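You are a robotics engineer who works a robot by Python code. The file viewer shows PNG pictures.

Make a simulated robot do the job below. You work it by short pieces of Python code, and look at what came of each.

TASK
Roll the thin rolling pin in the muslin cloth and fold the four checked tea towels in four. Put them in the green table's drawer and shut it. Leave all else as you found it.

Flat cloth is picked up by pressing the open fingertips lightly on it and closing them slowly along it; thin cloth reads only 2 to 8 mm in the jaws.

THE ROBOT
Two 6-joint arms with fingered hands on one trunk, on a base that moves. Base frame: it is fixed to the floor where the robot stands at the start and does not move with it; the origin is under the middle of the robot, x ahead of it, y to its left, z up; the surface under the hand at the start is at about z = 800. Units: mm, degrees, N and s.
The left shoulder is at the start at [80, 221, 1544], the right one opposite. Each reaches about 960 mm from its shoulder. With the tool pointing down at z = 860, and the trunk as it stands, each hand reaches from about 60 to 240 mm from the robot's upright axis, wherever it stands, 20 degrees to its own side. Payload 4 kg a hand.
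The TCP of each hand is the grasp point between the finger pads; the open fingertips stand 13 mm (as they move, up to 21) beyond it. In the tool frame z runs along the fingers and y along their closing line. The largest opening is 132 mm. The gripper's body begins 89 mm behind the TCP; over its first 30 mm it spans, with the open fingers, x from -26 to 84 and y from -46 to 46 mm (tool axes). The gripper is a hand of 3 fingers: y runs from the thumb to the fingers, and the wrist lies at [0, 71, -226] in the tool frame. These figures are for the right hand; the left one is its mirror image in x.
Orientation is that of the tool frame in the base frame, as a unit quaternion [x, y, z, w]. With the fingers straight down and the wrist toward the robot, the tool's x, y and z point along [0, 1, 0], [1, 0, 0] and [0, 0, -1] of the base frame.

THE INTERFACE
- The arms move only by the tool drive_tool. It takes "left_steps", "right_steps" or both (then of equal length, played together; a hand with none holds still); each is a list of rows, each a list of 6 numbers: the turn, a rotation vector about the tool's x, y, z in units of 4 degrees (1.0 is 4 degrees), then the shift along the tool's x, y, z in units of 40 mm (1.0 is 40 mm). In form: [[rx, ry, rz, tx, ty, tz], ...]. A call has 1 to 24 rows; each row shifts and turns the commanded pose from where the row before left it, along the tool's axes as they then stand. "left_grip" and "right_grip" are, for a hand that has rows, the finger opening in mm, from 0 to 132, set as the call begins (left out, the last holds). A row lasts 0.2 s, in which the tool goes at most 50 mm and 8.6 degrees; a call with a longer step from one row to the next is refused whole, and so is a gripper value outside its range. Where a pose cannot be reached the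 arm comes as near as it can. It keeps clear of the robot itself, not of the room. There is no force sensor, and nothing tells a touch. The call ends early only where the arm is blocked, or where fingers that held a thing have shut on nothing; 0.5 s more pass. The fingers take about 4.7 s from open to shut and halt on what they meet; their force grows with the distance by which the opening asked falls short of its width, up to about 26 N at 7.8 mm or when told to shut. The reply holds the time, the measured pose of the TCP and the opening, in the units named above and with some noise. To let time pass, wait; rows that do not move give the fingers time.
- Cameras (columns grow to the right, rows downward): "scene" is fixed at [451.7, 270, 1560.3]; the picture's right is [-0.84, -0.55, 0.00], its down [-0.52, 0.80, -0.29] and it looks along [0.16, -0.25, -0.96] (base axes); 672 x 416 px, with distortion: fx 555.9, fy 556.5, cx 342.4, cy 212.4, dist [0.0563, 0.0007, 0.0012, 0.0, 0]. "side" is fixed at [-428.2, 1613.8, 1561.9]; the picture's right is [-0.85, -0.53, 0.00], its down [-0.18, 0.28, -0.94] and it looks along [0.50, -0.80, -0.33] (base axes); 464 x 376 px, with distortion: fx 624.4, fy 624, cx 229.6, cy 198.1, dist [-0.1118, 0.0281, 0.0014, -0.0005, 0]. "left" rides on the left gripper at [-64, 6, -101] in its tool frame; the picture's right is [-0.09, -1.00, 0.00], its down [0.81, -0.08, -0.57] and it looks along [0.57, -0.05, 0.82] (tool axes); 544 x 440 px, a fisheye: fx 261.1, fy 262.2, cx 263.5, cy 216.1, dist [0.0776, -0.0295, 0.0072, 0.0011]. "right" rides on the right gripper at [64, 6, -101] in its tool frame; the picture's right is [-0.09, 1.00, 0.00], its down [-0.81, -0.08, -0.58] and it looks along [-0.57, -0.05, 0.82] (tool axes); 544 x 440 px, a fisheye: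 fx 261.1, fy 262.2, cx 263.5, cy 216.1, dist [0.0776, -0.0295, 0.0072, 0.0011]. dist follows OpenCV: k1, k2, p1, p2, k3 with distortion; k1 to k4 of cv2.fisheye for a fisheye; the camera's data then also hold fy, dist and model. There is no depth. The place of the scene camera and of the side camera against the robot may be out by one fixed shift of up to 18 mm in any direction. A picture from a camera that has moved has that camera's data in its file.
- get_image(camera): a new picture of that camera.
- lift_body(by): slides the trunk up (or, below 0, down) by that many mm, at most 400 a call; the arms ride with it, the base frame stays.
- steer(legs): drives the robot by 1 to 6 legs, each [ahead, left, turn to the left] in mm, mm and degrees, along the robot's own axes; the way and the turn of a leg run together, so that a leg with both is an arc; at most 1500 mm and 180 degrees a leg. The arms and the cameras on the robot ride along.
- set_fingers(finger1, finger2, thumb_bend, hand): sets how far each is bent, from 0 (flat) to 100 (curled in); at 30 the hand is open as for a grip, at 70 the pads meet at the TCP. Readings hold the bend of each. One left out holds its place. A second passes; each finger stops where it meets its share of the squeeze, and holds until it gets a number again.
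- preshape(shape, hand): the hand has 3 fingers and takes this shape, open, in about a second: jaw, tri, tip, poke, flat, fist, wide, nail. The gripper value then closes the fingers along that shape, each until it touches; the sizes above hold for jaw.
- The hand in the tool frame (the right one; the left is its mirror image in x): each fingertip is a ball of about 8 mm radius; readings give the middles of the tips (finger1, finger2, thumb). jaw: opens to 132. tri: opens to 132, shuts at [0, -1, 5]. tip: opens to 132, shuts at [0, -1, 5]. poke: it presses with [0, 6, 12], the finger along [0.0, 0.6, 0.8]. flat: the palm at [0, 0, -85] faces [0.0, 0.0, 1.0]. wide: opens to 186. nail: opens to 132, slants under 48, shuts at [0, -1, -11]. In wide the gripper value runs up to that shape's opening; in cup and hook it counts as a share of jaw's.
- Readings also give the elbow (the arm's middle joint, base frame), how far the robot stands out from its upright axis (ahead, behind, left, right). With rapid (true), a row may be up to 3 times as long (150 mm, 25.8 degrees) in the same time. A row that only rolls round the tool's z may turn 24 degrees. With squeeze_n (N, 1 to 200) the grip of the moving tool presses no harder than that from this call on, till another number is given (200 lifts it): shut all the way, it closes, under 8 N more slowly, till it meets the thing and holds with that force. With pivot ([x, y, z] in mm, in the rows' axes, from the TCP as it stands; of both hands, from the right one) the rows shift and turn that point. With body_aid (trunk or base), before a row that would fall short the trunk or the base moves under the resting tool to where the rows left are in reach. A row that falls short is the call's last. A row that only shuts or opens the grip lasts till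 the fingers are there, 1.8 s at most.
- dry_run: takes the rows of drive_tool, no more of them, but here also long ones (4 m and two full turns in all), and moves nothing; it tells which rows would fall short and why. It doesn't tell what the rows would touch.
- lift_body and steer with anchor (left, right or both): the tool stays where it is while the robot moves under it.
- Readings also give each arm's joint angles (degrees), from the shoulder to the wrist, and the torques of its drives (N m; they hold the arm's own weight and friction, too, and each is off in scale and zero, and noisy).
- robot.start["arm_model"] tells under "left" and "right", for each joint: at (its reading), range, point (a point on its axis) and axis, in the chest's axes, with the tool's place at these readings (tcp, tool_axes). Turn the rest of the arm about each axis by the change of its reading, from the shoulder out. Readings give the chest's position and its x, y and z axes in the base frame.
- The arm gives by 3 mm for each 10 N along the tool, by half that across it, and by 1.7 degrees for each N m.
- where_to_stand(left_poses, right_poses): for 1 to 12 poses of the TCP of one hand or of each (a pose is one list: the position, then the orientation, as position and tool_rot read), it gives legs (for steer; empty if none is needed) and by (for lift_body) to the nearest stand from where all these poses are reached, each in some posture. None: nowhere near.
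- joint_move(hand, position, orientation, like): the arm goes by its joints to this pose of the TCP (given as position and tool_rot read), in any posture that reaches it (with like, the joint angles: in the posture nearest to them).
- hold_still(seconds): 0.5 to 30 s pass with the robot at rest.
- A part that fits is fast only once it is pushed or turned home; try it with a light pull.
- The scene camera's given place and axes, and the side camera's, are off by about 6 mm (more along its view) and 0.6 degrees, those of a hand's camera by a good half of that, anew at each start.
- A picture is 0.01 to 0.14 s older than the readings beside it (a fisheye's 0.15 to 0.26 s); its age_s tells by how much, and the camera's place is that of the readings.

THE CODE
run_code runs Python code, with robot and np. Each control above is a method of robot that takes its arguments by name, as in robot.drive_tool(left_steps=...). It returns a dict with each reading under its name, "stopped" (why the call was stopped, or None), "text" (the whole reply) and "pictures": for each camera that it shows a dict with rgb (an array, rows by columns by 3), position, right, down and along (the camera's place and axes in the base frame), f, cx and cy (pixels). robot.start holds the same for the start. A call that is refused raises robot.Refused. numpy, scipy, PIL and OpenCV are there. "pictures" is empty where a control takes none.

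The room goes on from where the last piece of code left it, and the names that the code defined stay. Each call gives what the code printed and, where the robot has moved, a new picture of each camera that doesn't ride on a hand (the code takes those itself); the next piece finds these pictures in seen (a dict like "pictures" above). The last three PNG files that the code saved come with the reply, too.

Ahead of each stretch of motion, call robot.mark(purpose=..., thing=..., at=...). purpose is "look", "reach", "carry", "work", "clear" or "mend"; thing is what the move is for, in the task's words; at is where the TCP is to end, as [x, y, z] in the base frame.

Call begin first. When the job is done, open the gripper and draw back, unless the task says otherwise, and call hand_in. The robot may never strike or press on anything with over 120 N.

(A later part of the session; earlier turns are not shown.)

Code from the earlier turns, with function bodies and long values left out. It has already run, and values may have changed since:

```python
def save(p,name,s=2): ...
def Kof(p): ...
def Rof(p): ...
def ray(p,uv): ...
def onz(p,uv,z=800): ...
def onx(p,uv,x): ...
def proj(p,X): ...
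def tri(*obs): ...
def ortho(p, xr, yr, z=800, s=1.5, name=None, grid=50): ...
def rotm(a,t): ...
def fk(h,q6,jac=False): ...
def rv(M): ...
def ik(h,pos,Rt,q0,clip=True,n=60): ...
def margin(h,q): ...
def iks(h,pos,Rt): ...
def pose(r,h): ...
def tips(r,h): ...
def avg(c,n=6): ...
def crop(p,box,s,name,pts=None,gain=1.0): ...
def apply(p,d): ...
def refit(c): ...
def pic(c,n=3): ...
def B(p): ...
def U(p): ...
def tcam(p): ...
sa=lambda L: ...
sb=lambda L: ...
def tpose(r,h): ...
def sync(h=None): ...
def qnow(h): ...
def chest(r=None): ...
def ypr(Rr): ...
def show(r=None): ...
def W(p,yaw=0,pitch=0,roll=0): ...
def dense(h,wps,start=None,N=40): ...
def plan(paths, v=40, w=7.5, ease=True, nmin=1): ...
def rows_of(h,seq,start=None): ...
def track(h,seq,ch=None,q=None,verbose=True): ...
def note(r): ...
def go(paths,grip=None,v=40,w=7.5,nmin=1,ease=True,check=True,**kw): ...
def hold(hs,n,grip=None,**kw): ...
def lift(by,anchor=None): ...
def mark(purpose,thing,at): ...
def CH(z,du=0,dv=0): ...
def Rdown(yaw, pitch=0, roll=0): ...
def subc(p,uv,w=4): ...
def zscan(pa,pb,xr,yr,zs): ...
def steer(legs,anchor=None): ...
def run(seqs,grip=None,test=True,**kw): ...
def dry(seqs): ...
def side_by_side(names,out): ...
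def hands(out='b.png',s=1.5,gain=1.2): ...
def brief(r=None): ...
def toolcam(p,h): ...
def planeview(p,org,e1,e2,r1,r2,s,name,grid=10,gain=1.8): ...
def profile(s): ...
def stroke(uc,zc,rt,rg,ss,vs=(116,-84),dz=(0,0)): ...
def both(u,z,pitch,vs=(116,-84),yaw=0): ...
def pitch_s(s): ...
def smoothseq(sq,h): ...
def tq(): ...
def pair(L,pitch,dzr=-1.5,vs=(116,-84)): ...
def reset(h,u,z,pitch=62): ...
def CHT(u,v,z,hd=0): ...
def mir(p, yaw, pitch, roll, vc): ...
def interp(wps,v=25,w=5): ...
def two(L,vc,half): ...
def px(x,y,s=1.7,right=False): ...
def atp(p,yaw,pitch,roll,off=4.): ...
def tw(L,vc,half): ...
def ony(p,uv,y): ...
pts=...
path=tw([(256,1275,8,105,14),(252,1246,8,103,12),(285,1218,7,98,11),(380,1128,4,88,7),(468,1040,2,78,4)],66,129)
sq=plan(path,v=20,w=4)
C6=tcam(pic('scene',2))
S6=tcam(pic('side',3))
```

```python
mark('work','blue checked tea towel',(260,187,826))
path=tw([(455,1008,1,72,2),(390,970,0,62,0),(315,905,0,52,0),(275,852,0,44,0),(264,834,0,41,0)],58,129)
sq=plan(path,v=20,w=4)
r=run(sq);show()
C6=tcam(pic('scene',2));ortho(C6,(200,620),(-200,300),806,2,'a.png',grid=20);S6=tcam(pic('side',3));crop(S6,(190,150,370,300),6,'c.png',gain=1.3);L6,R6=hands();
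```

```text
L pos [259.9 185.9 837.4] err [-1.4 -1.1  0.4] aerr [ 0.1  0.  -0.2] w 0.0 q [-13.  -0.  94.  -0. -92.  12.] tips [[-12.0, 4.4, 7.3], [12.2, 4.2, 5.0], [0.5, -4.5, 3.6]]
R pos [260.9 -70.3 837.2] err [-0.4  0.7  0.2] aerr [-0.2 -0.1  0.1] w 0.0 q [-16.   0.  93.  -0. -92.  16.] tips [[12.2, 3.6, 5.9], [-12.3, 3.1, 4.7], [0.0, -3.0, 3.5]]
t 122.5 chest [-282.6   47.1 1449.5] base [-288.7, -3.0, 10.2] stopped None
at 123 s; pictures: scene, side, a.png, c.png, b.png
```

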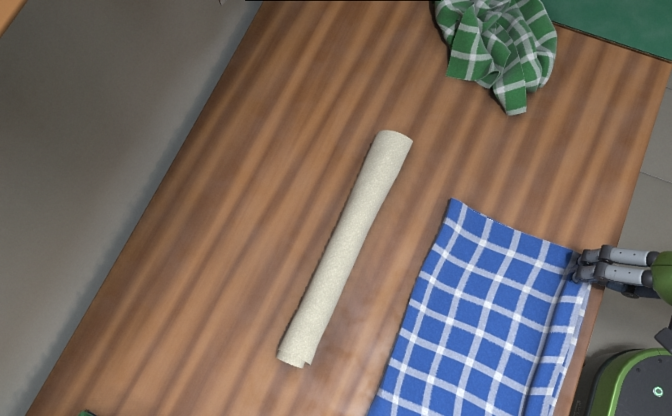

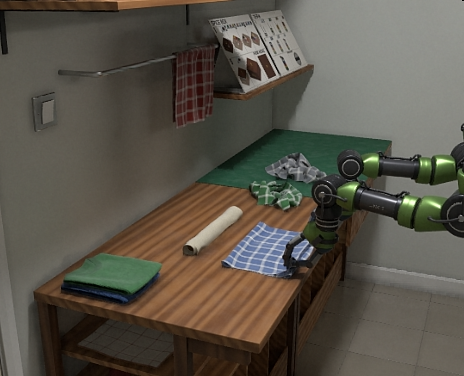

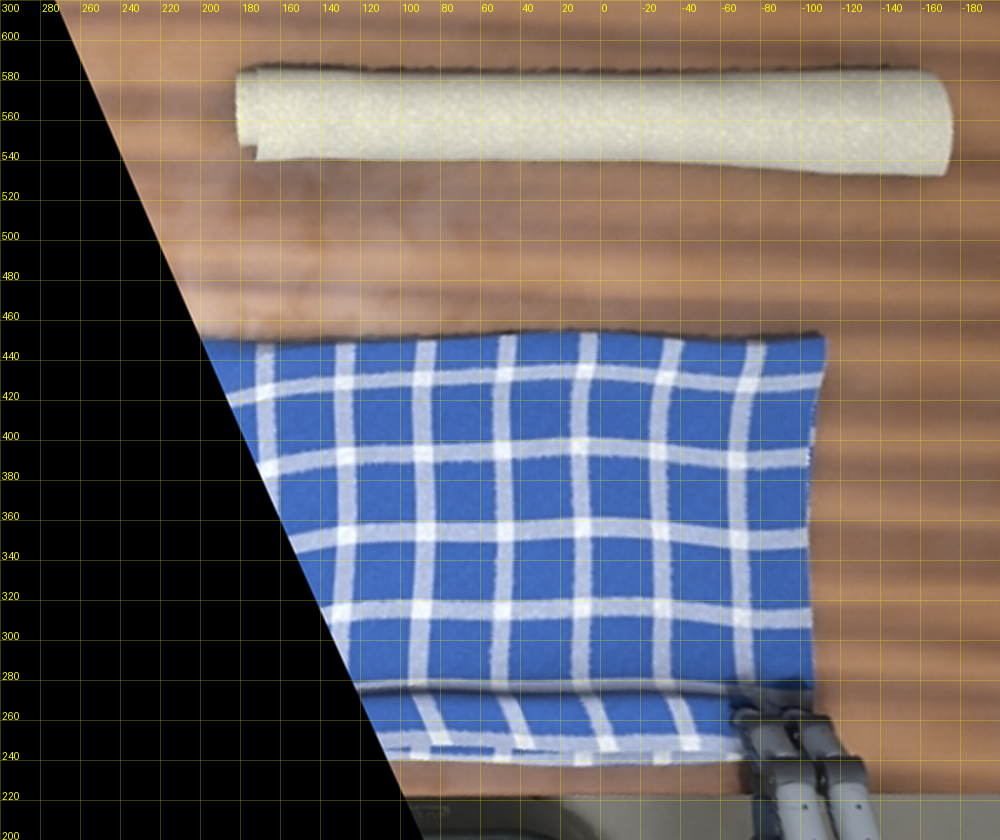

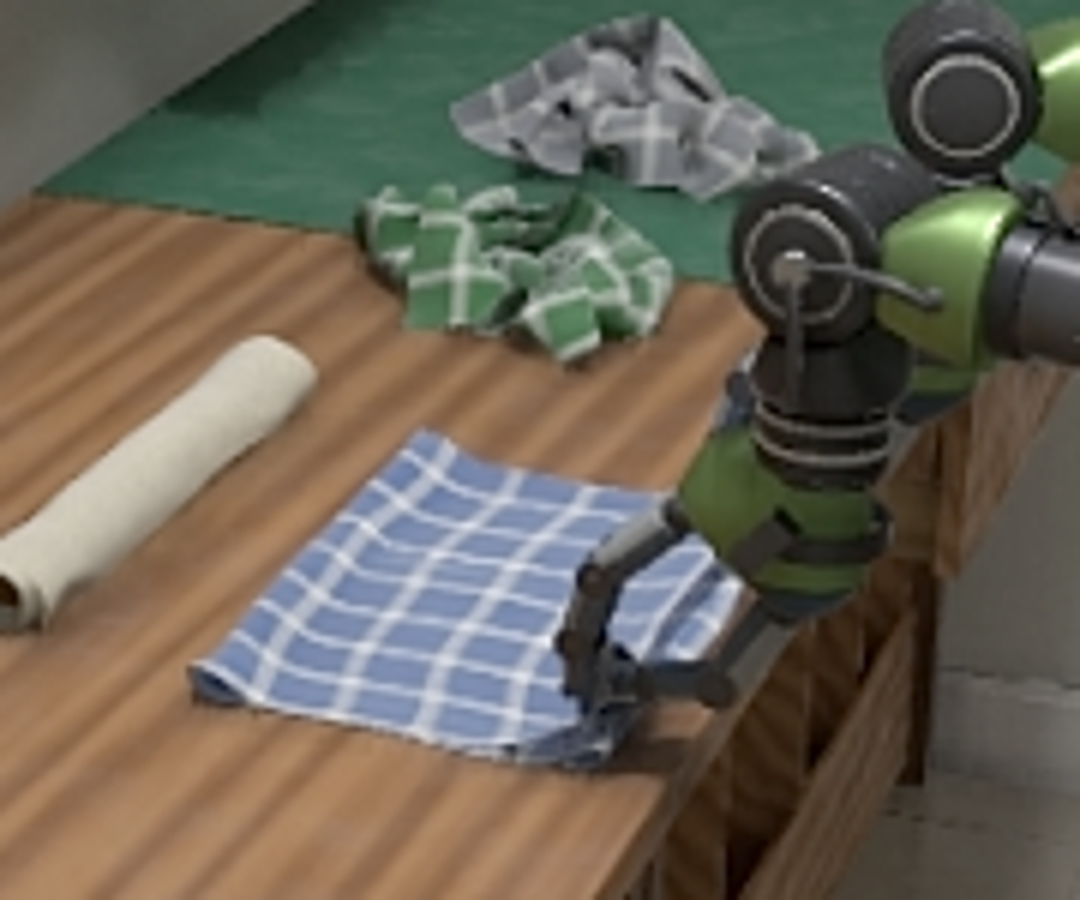

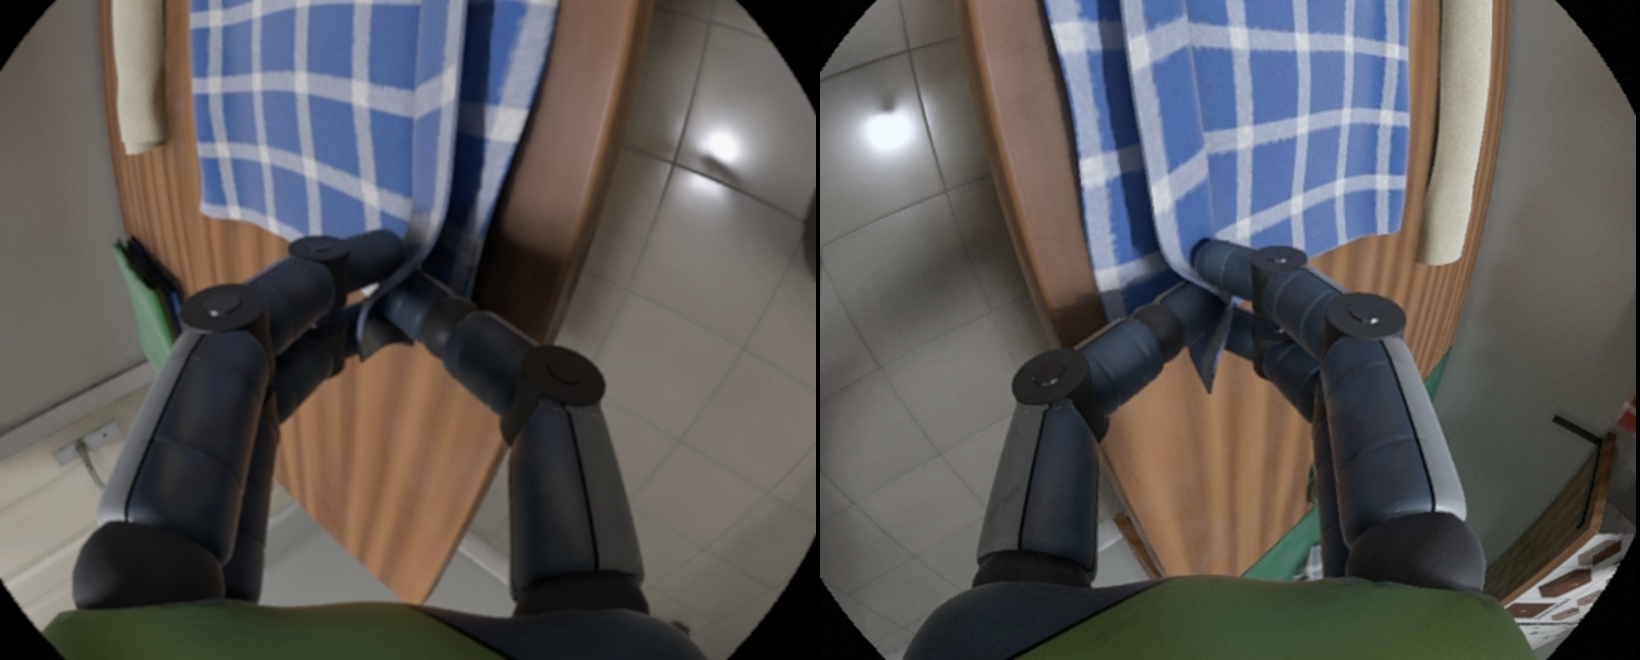

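```python
r=go(tw([(259,821,0,40,0)],58,129),v=8)
mark('clear','blue checked tea towel',(215,187,850))
r=go(tw([(250,824,0,40,0)],58,130),v=8,nmin=4,grip={'left':20,'right':20})
r=go({'left':[W((222,190,832),0,40),W((215,150,890),25,30),W((274,-20,885),90,0)],
      'right':[W((222,-75,832),0,40),W((190,-90,880),-30,30),W((115,-100,885),-90,0)]},v=35,w=7.5);show()
C6=tcam(pic('scene',2));ortho(C6,(200,620),(-200,300),806,2,'a.png',grid=20);S6=tcam(pic('side',3));crop(S6,(190,150,370,300),6,'c.png',gain=1.3);L6,R6=hands();
```

```text
L pos [272.9 -21.  885.1] err [-1.1 -1.   0.1] aerr [ 0.2 -0.2 -0.2] w 20.9 q [-25.  23.  73.  36. -79. 112.] tips [[-11.9, 18.1, 4.7], [11.7, 18.7, 4.5], [0.6, -19.6, 3.9]]
R pos [ 114.7 -100.4  885.4] err [-0.3 -0.4  0.4] aerr [ 0.1 -0.1 -0. ] w 20.6 q [ -0. -10. 112.  41. -99.  99.] tips [[12.2, 19.0, 4.8], [-11.8, 18.3, 5.5], [-0.1, -18.2, 4.0]]
t 129.6 chest [-282.3   46.2 1449.4] base [-288.7, -3.0, 10.2] stopped None
at 130 s; pictures: scene, side, a.png, c.png, b.png
```

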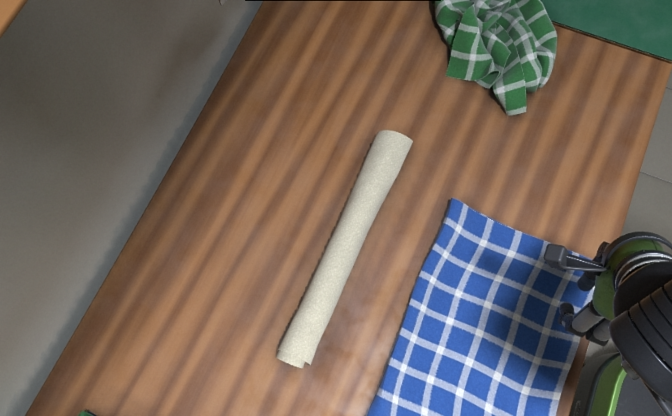

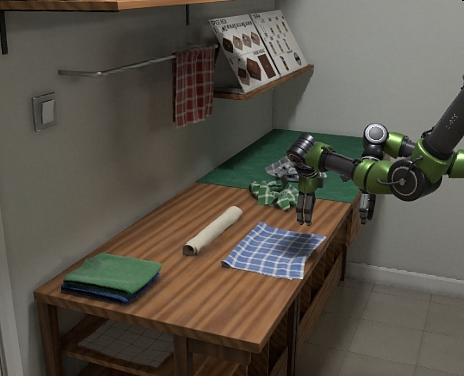

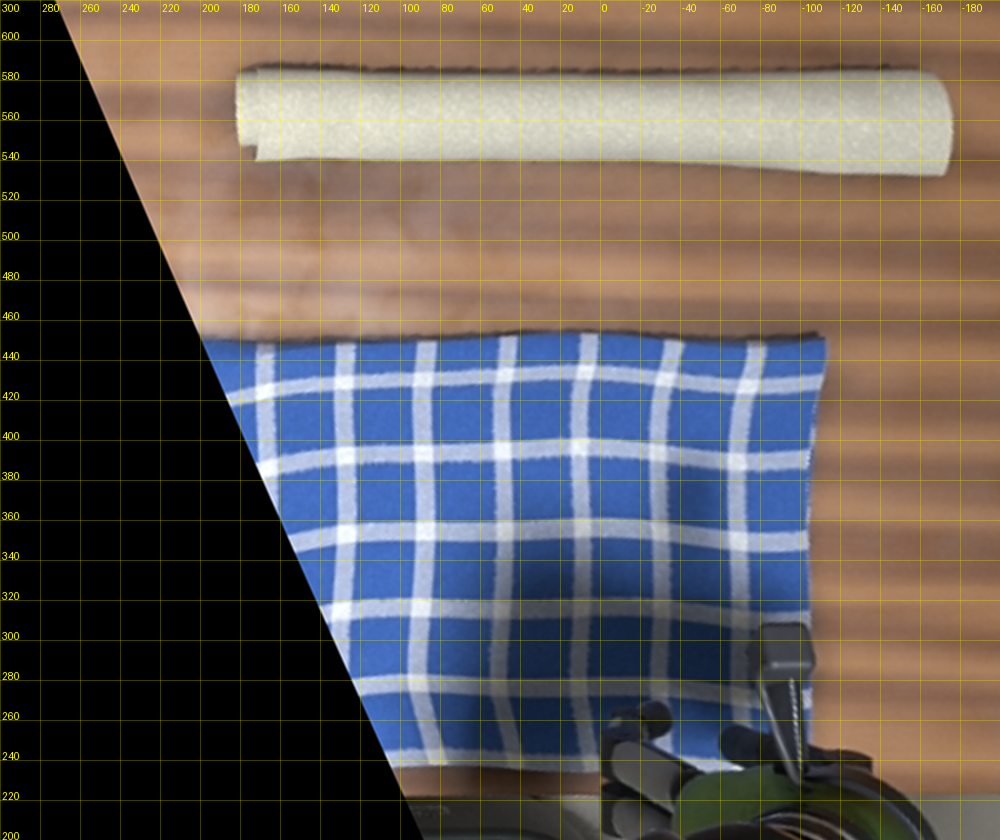

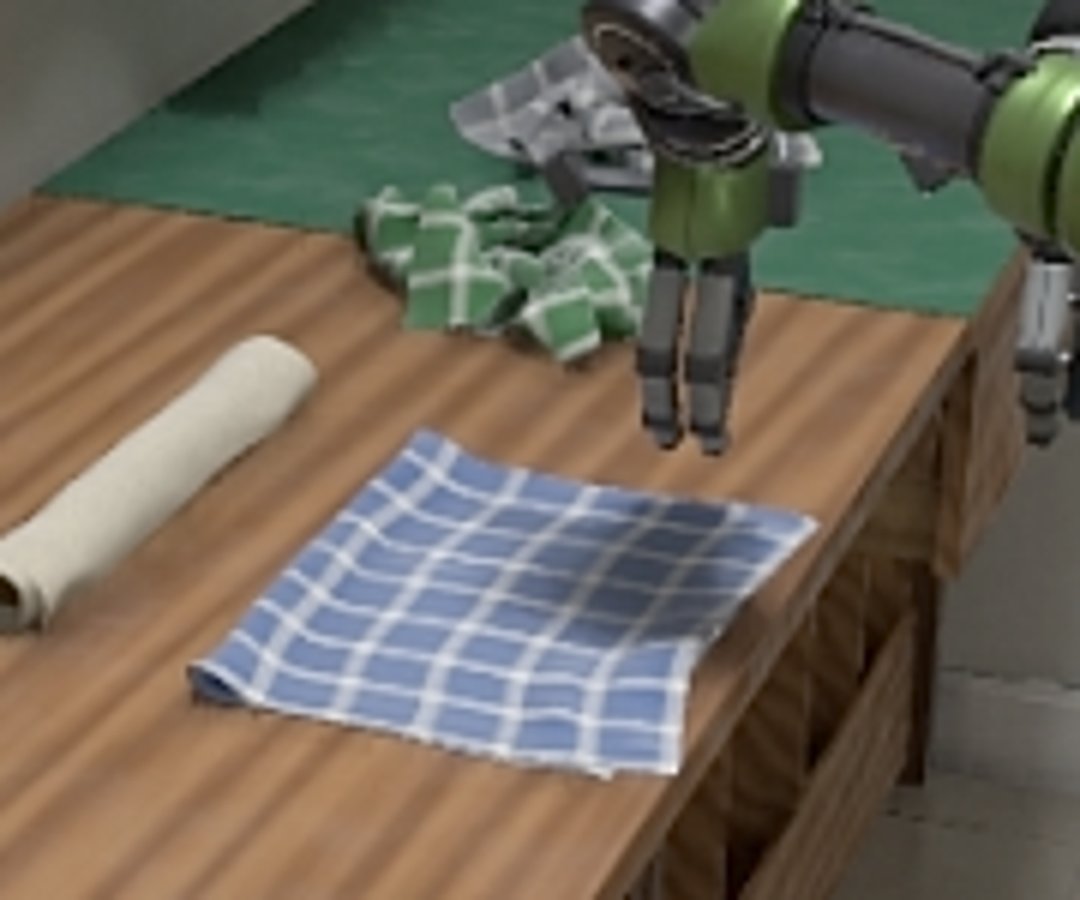

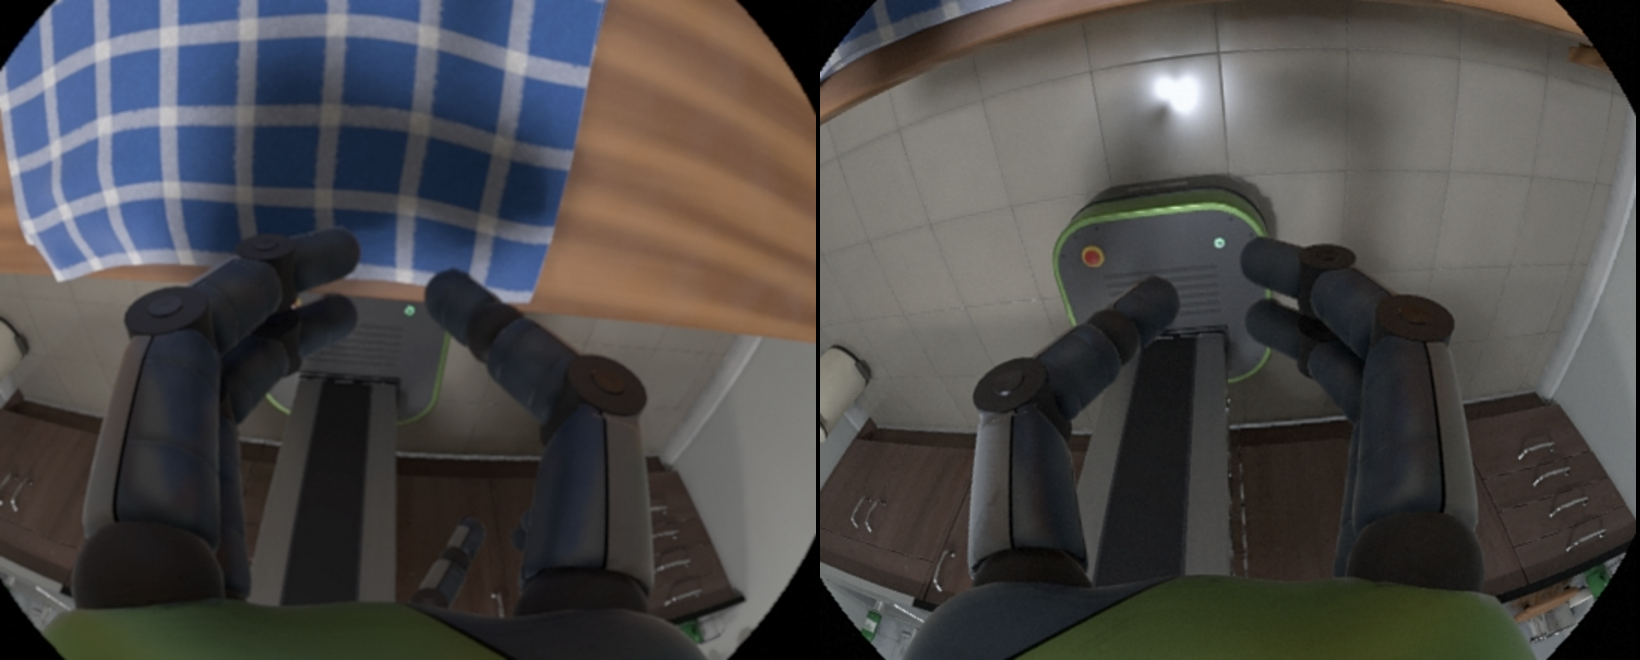

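```python
ortho(L6,(190,470),(-160,260),805,2,'c.png',grid=20)
mark('reach','blue checked tea towel',(424,-75,815))
steer([[150,0,0]]);show()
r=go({'left':[W((424,-70,850),90,0),W((424,-75,834),90,2)],'right':[W((262,-78,850),-90,0),W((260,-73,830),-90,2)]},v=20,grip={'left':36,'right':36});show()
L6,R6=hands();ortho(L6,(340,520),(-160,0),808,3.5,'l.png',grid=20);ortho(R6,(190,370),(-160,0),805,3.5,'r.png',grid=20);side_by_side(['l.png','r.png'],'a.png')
```

```text
L pos [422.5 -19.7 885.1] err [0. 0. 0.] aerr [0. 0. 0.] w 20.9 q [-25.  23.  73.  36. -79. 112.] tips [[-11.9, 18.1, 4.7], [11.7, 18.7, 4.5], [0.6, -19.6, 3.9]]
R pos [ 263.9 -100.1  885.7] err [0. 0. 0.] aerr [0. 0. 0.] w 20.6 q [ -0. -10. 112.  41. -99.  99.] tips [[12.2, 19.0, 4.8], [-11.8, 18.3, 5.5], [-0.1, -18.2, 4.0]]
t 132.0 chest [-133.1   46.7 1449.4] base [-140.5, 23.6, 9.8] stopped None
L pos [424.2 -75.3 834.1] err [ 0.2 -0.3  0.1] aerr [-0.   0.2 -0.2] w 36.4 q [-30.  30.  53.  36. -66. 110.] tips [[-12.4, 26.0, 5.8], [12.4, 25.5, 5.6], [-0.7, -27.2, 4.3]]
R pos [261.6 -72.5 828.9] err [ 1.6  0.5 -1.1] aerr [ 0.  -0.1 -0. ] w 36.0 q [ -7. -10. 104.  38. -88.  98.] tips [[12.4, 26.1, 4.6], [-11.8, 25.6, 5.1], [0.2, -27.1, 4.0]]
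t 134.4 chest [-132.    46.4 1449.4] base [-140.5, 23.6, 9.8] stopped None
at 134 s; pictures: scene, side, c.png, b.png, a.png
```

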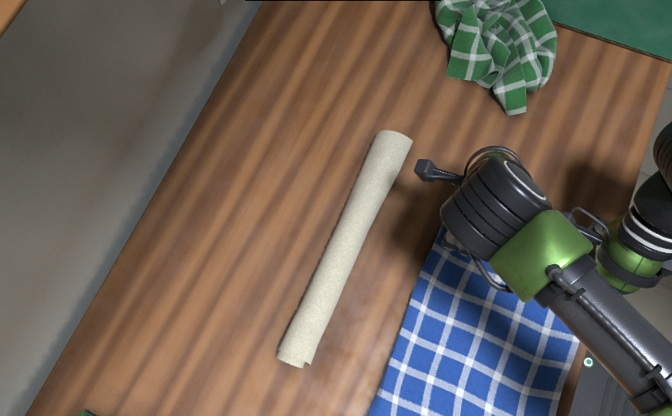

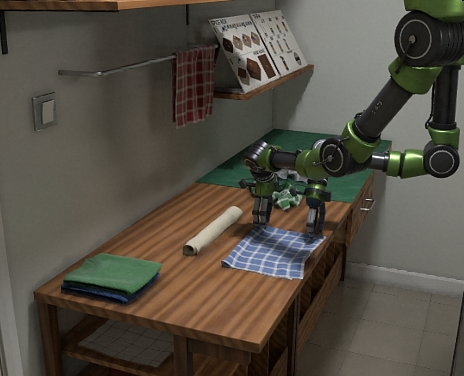

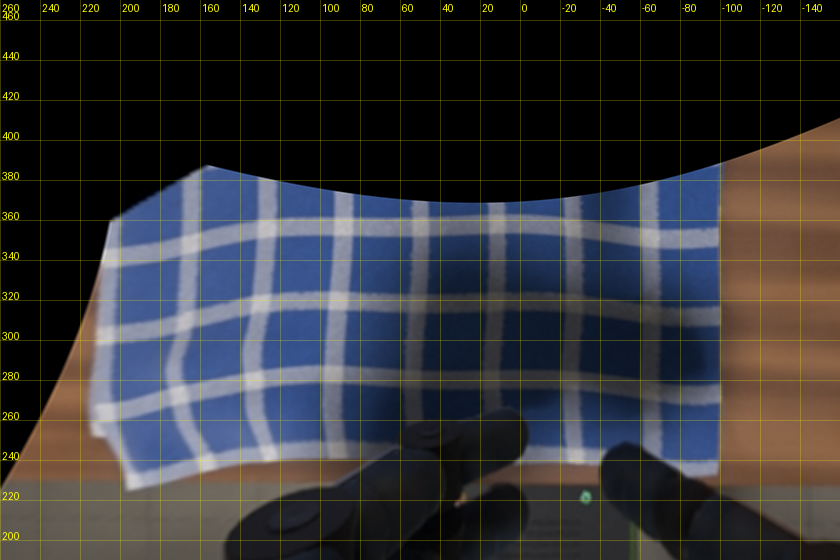

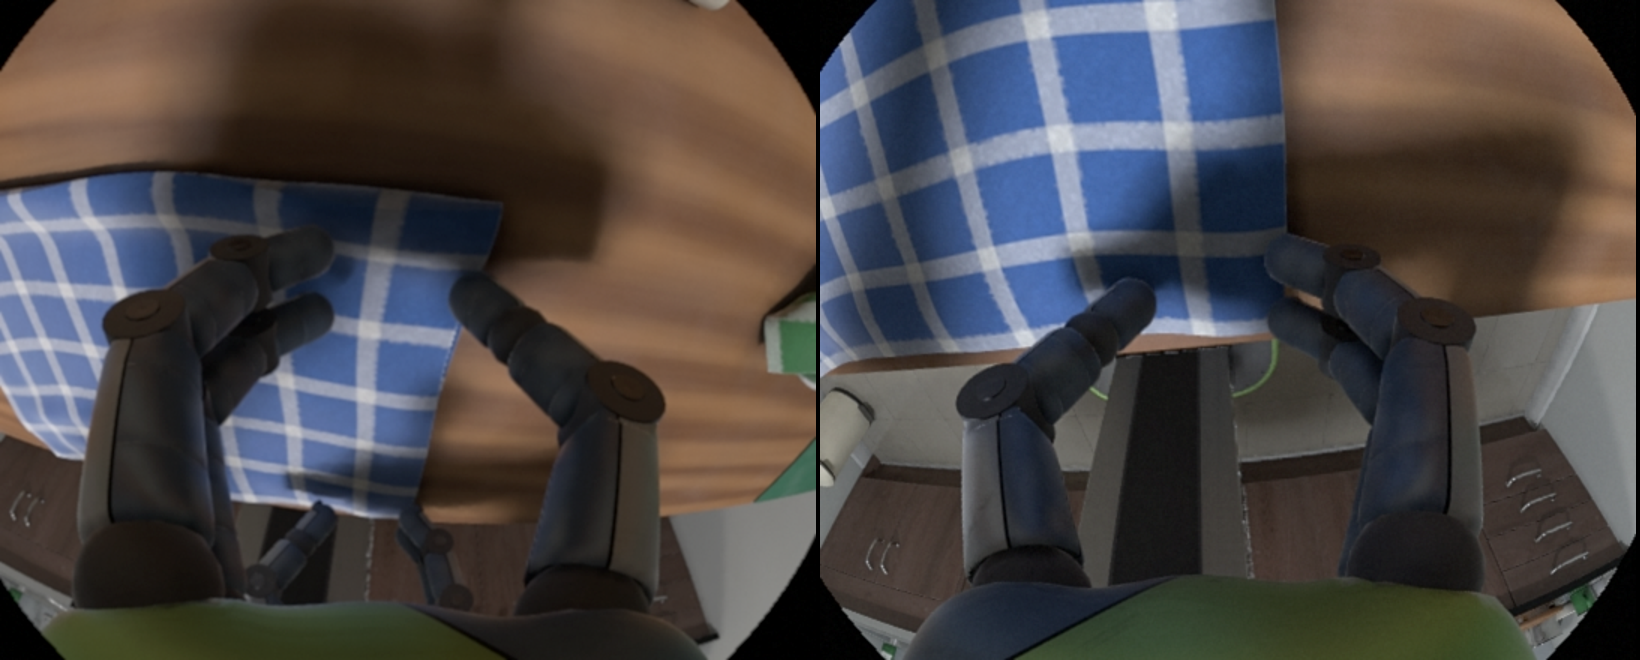

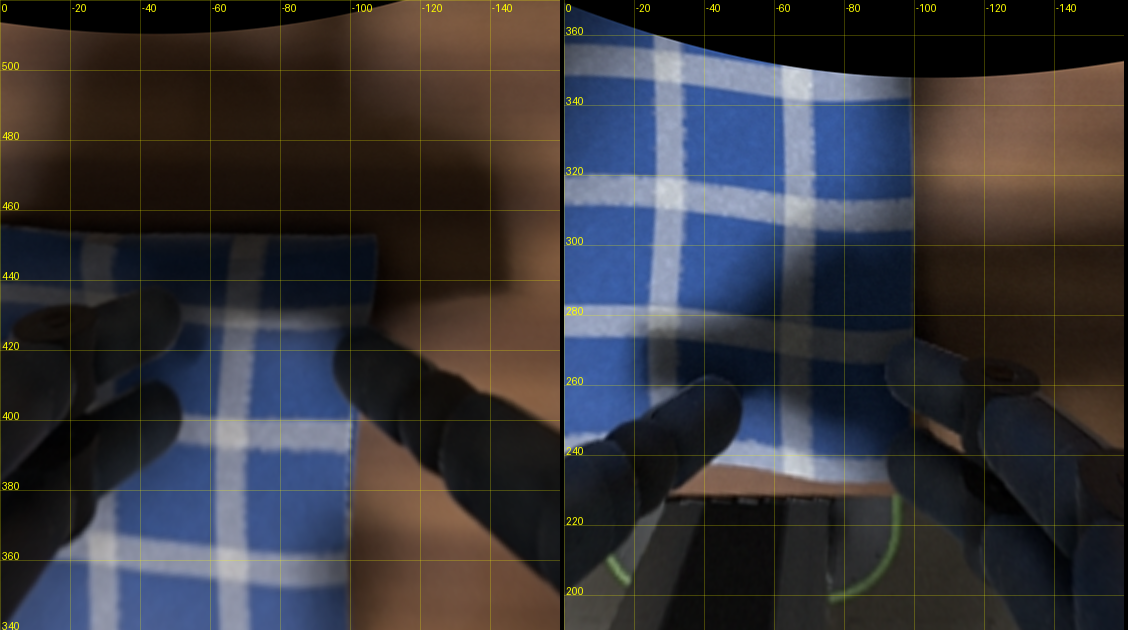

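```python
r=go({'left':[W((423,-67,822),90,2),W((423,-67,814.5),90,2)],'right':[W((263,-66,822),-90,2),W((263,-66,814.5),-90,2)]},v=7);brief()
mark('work','blue checked tea towel',(423,170,826))
r=hold(['left','right'],1,grip={'left':0,'right':0});brief();show()
hands('a.png')
r=go({'left':[W((423,-57,848),90,2)],'right':[W((263,-56,848),-90,2)]},v=10);show()
hands();S6=tcam(pic('side',3));crop(S6,(190,170,350,300),6,'c.png',gain=1.3)
```

```text
L cmd z 814.5 err [ 0.2 -0.8  2. ] aerr [-0.2  0.1 -0.2] w 36.6 tipz [811.5 811.7 811.2] tq [16.25, 2.92, 0.31]
R cmd z 814.5 err [1.5 1.6 2.3] aerr [ 0.3 -0.2 -0. ] w 36.7 tipz [813.  812.4 811.7] tq [5.42, 4.56, 0.77]
L cmd z 814.5 err [ 0.1 -0.8  1.3] aerr [-0.1  0.2 -0.3] w 0.0 tipz [809.9 811.5 812.9] tq [16.03, 4.69, 0.63]
R cmd z 814.5 err [3.8 0.6 2.4] aerr [ 0.1 -0.4 -0.2] w 4.1 tipz [812.5 813.  813.7] tq [2.85, 4.14, -0.38]
L pos [423.1 -67.8 815.8] err [ 0.1 -0.8  1.3] aerr [-0.1  0.2 -0.3] w 0.0 q [-30.  30.  49.  37. -64. 107.] tips [[-12.3, 3.5, 6.0], [11.6, 3.9, 4.5], [0.0, -7.9, 2.6]]
R pos [266.8 -65.4 816.9] err [3.8 0.6 2.4] aerr [ 0.1 -0.4 -0.2] w 4.1 q [ -8.  -9. 101.  38. -86.  97.] tips [[11.8, 5.1, 4.7], [-12.2, 5.3, 4.0], [0.5, -11.5, 2.8]]
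t 138.5 chest [-132.9   46.4 1449.4] base [-140.5, 23.5, 9.8] stopped None
L pos [421.7 -57.8 847.1] err [-1.3 -0.8 -0.9] aerr [-0.   0.4 -0.4] w 0.0 q [-29.  27.  60.  35. -70. 111.] tips [[-12.3, 3.5, 6.0], [11.6, 3.9, 4.5], [0.0, -7.9, 2.6]]
R pos [265.7 -55.5 847.4] err [ 2.7  0.5 -0.6] aerr [ 0.  -0.4 -0.2] w 4.1 q [-10.  -9. 106.  37. -89. 102.] tips [[11.8, 5.1, 4.7], [-11.5, 3.9, 3.5], [0.5, -11.5, 2.8]]
t 140.1 chest [-132.1   46.6 1449.4] base [-140.5, 23.6, 9.8] stopped None
at 140 s; pictures: scene, side, a.png, b.png, c.png
```

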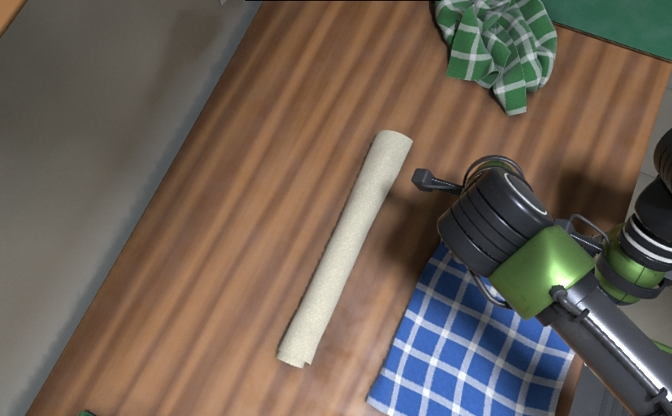

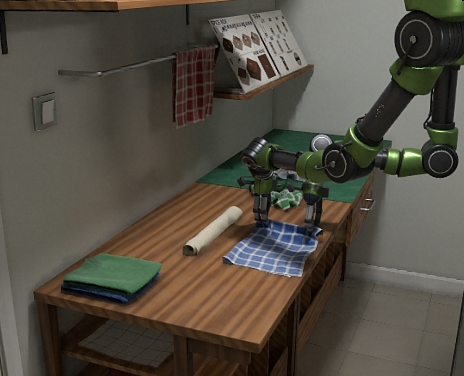

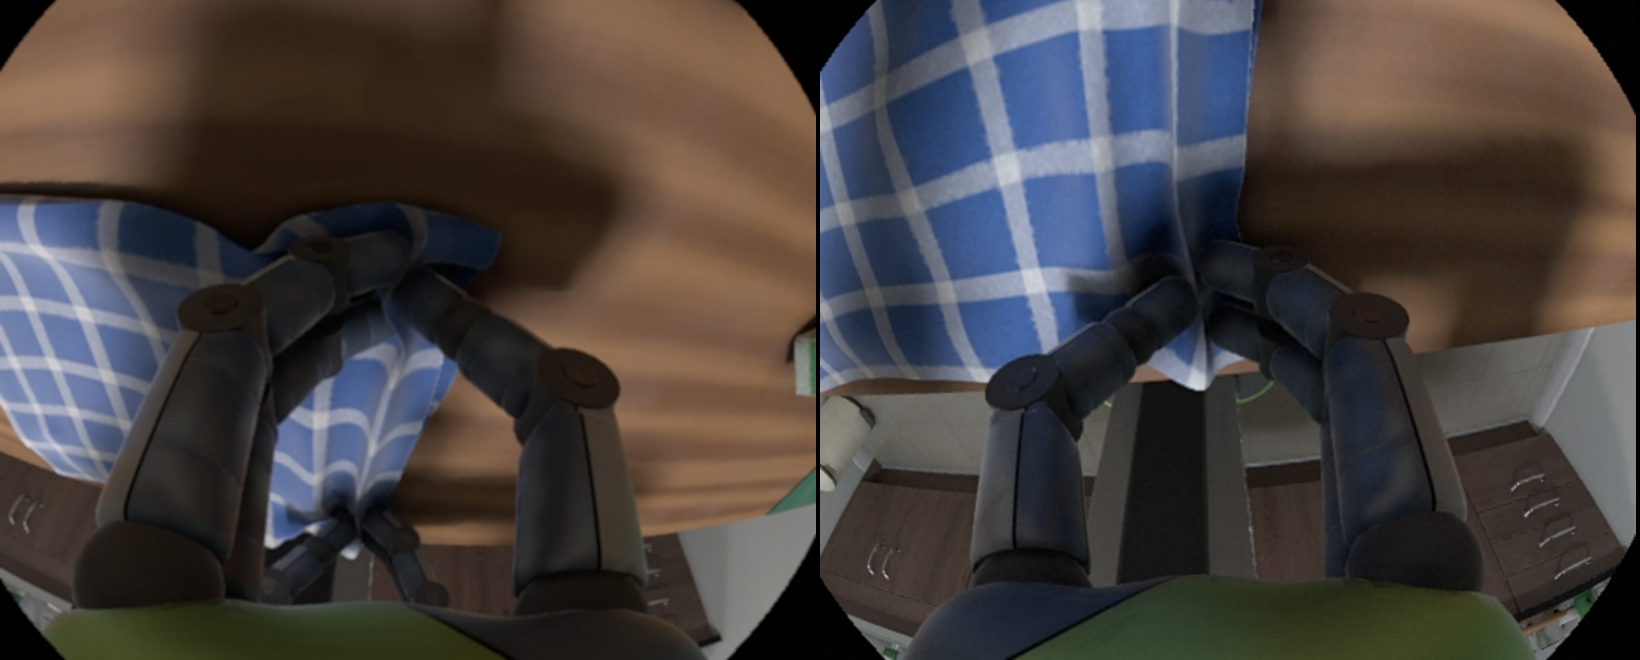

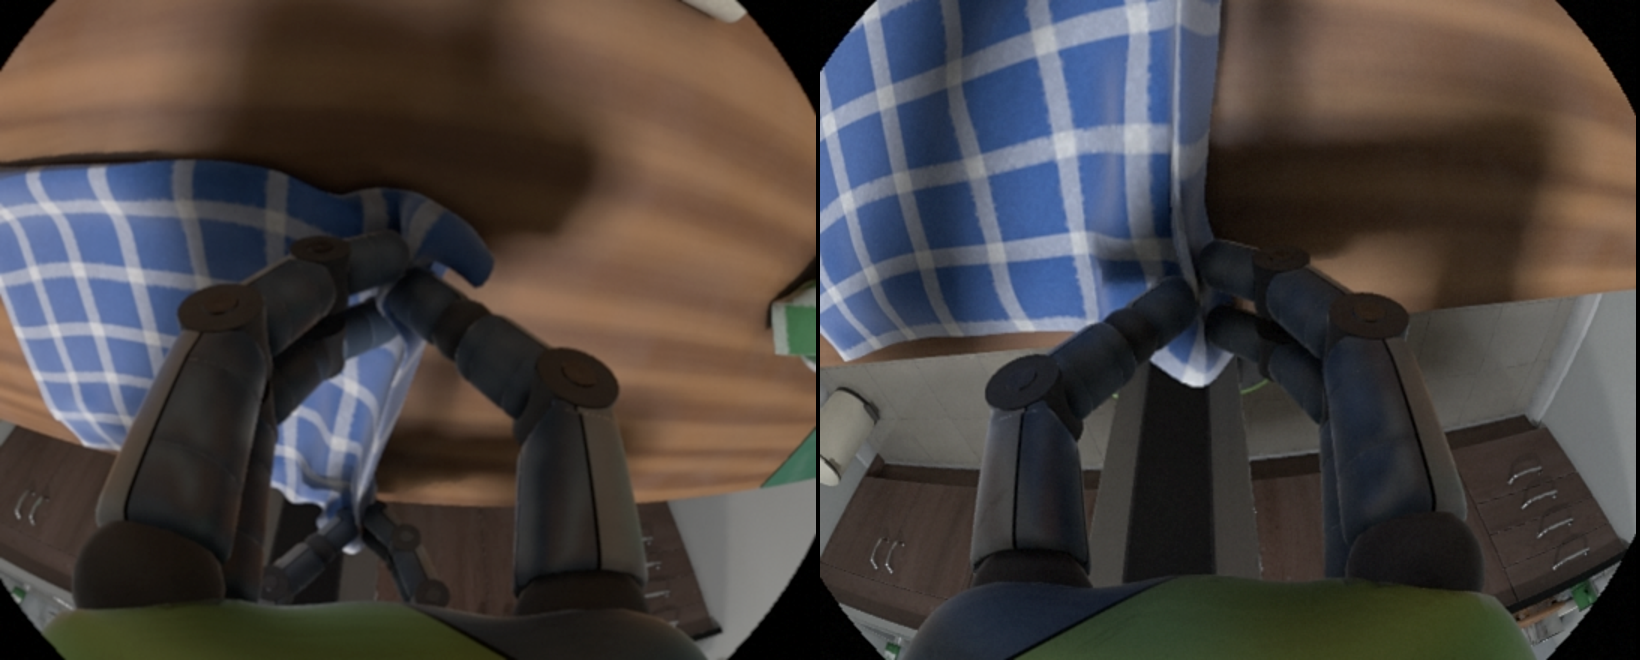

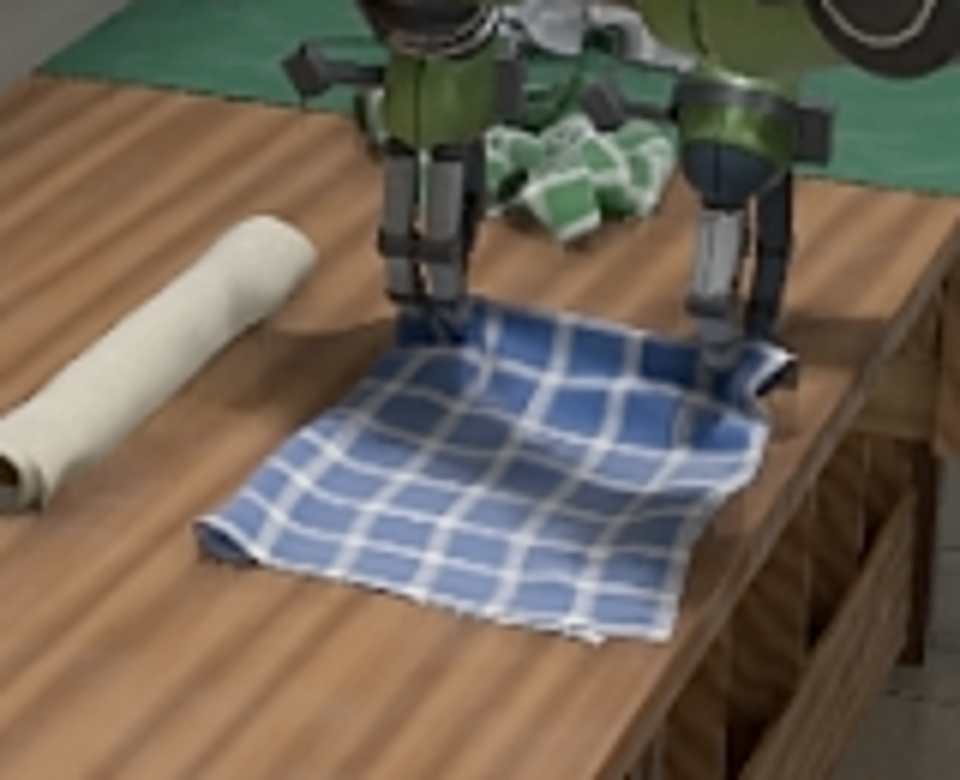

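```python
C6=tcam(pic('scene',2))
print(onz(C6,[[366,399]],812),onz(S6,np.array([[668,640],[598,643],[200,550]])/6+[189.6,169.6],803))
def cross(L,uf=423,un=263):
    return {'left':[W((uf,v,z),90,2) for v,z in L],'right':[W((un,v,z),-90,2) for v,z in L]}
r=go(cross([(-25,888),(40,912),(105,890),(145,848)]),v=20);show()
L6,R6=hands();S6=tcam(pic('side',3));crop(S6,(190,170,350,300),6,'c.png',gain=1.3)
ortho(L6,(200,500),(0,260),806,2.5,'l.png',grid=20);ortho(R6,(200,500),(0,260),806,2.5,'r.png',grid=20);side_by_side(['l.png','r.png'],'a.png')
```

```text
[[458.1 182.1 812. ]] [[225.1 192.7 803. ]
 [253.3 207.5 803. ]
 [454.  186.6 803. ]]
L pos [422.  145.7 847.3] err [-1.   0.7 -0.7] aerr [-0.   0.4 -0.3] w 0.0 q [ -7.  16.  77.  38. -88.  97.] tips [[-12.3, 3.5, 6.0], [11.6, 3.9, 4.5], [0.0, -7.9, 2.6]]
R pos [265.9 146.1 847.3] err [ 2.9  1.1 -0.7] aerr [ 0.  -0.3 -0.2] w 4.1 q [-39.   4.  92.  30. -72. 126.] tips [[11.8, 5.1, 4.7], [-11.5, 3.9, 3.5], [0.5, -11.5, 2.8]]
t 143.5 chest [-132.    48.  1449.4] base [-140.5, 23.6, 9.8] stopped None
at 144 s; pictures: scene, side, b.png, c.png, a.png
```

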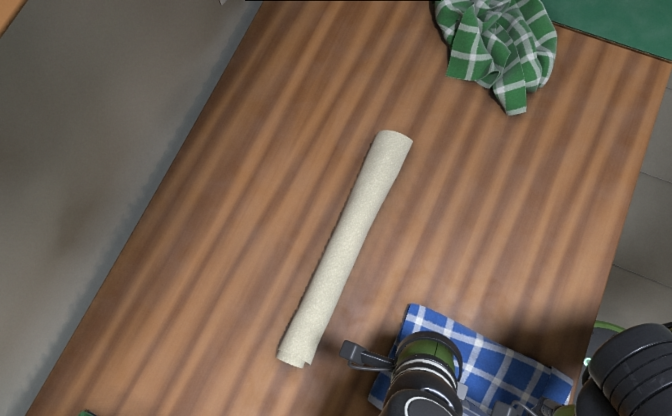

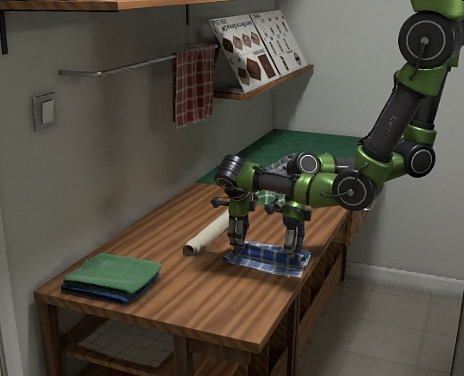

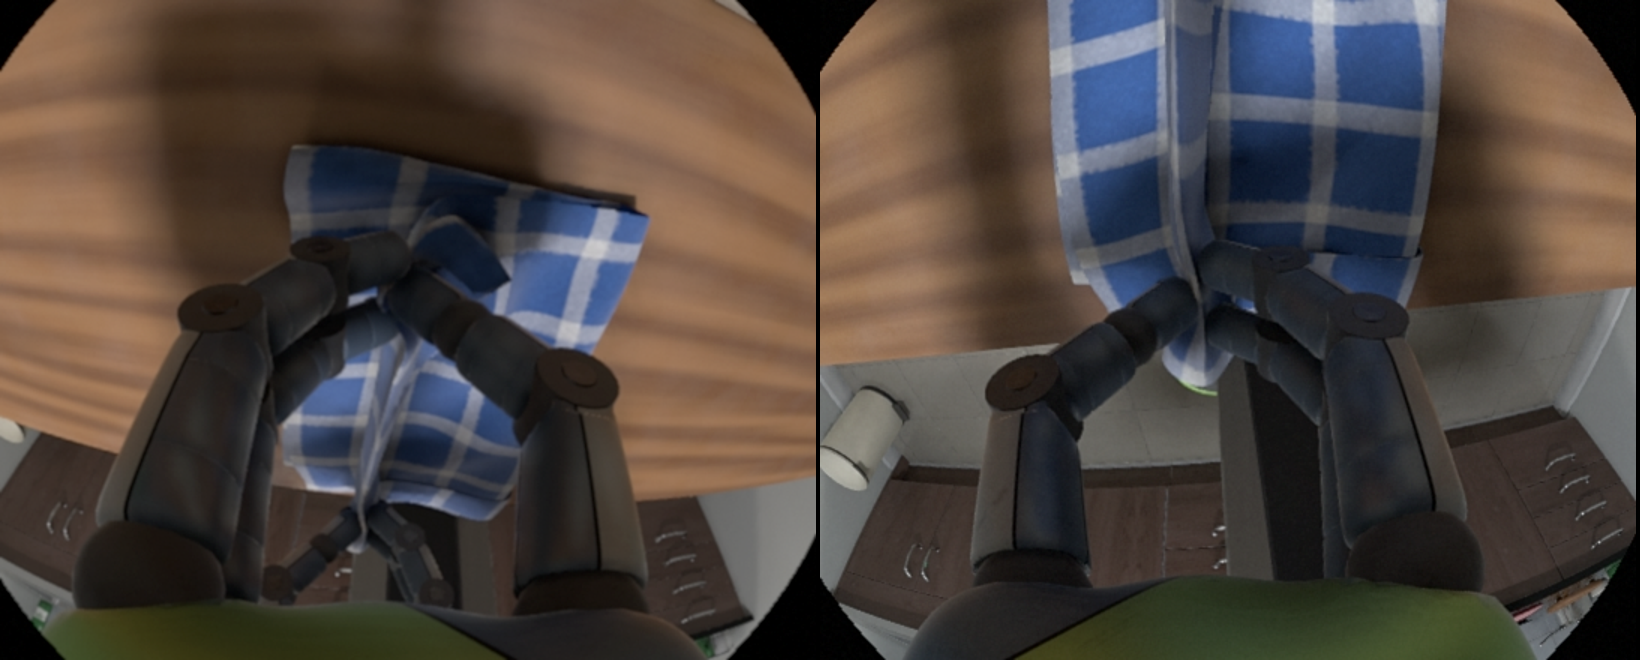

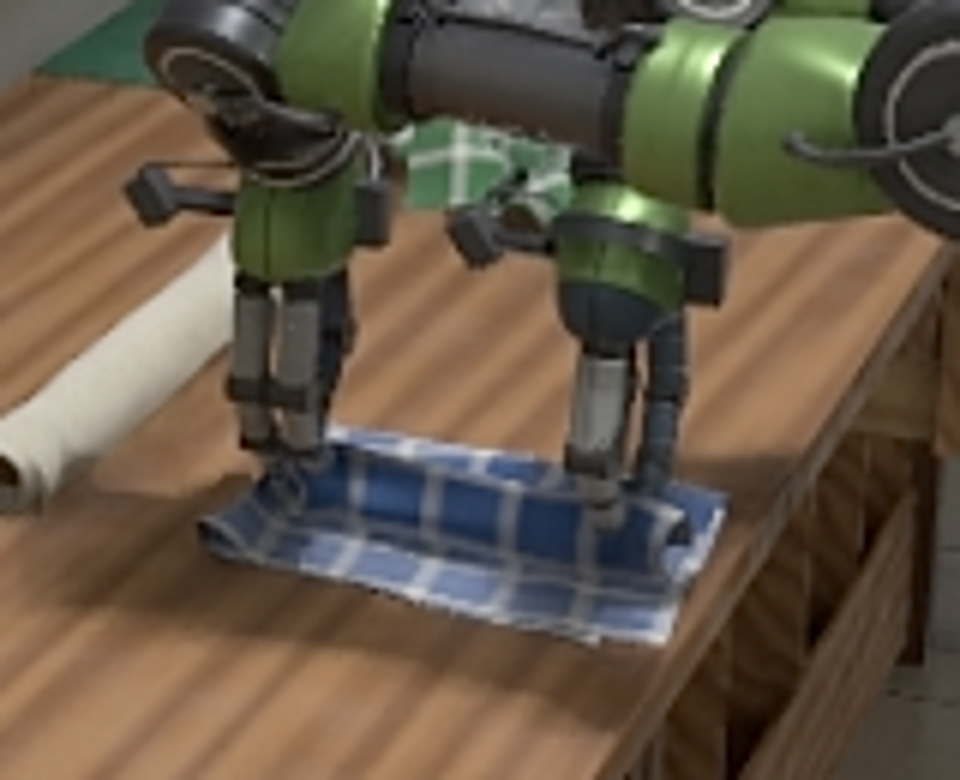

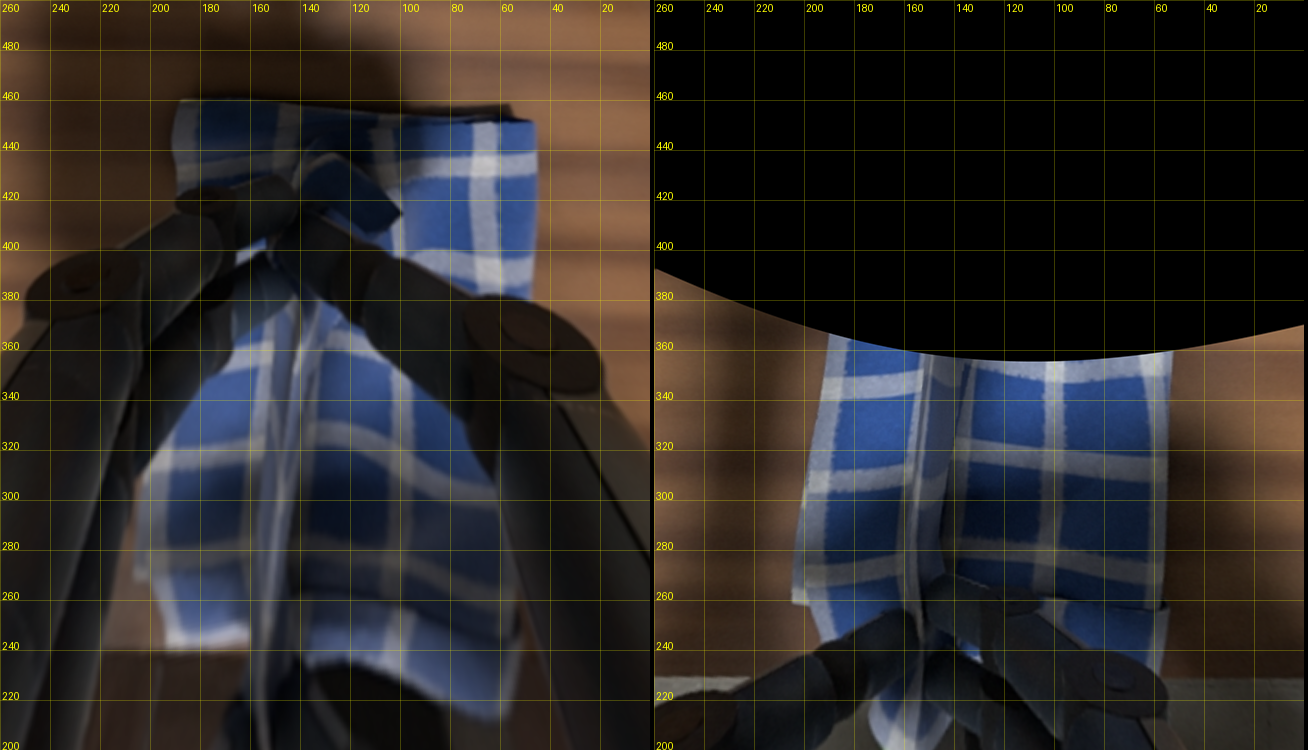

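```python
r=go({'left':[W((424,131,827),90,0)],'right':[W((264,137,827),-90,2)]},v=8)
mark('clear','blue checked tea towel',(424,165,860))
r=go({'left':[W((424,143,831),90,0)],'right':[W((264,149,831),-90,2)]},v=8,nmin=5,grip={'left':28,'right':28})
hands('a.png')
r=go({'left':[W((424,165,842),90,0),W((424,172,868),90,0)],'right':[W((264,171,842),-90,2),W((264,178,868),-90,2)]},v=14);show()
L6,R6=hands();S6=tcam(pic('side',3));crop(S6,(190,170,350,300),6,'c.png',gain=1.3)
```

```text
L pos [424.5 172.  867.6] err [ 0.5 -0.  -0.4] aerr [ 0.   0.1 -0. ] w 29.1 q [ -3.  15.  81.  40. -92.  96.] tips [[-12.6, 21.1, 5.4], [11.7, 23.3, 4.7], [-0.5, -23.0, 4.5]]
R pos [265.4 178.5 867. ] err [ 1.4  0.5 -1. ] aerr [ 0.  -0.1 -0. ] w 28.4 q [-42.   7.  91.  28. -73. 130.] tips [[12.0, 21.4, 5.0], [-11.4, 21.6, 5.2], [0.6, -23.3, 3.5]]
t 148.7 chest [-131.9   48.3 1449.4] base [-140.5, 23.6, 9.8] stopped None
at 149 s; pictures: scene, side, a.png, b.png, c.png
```

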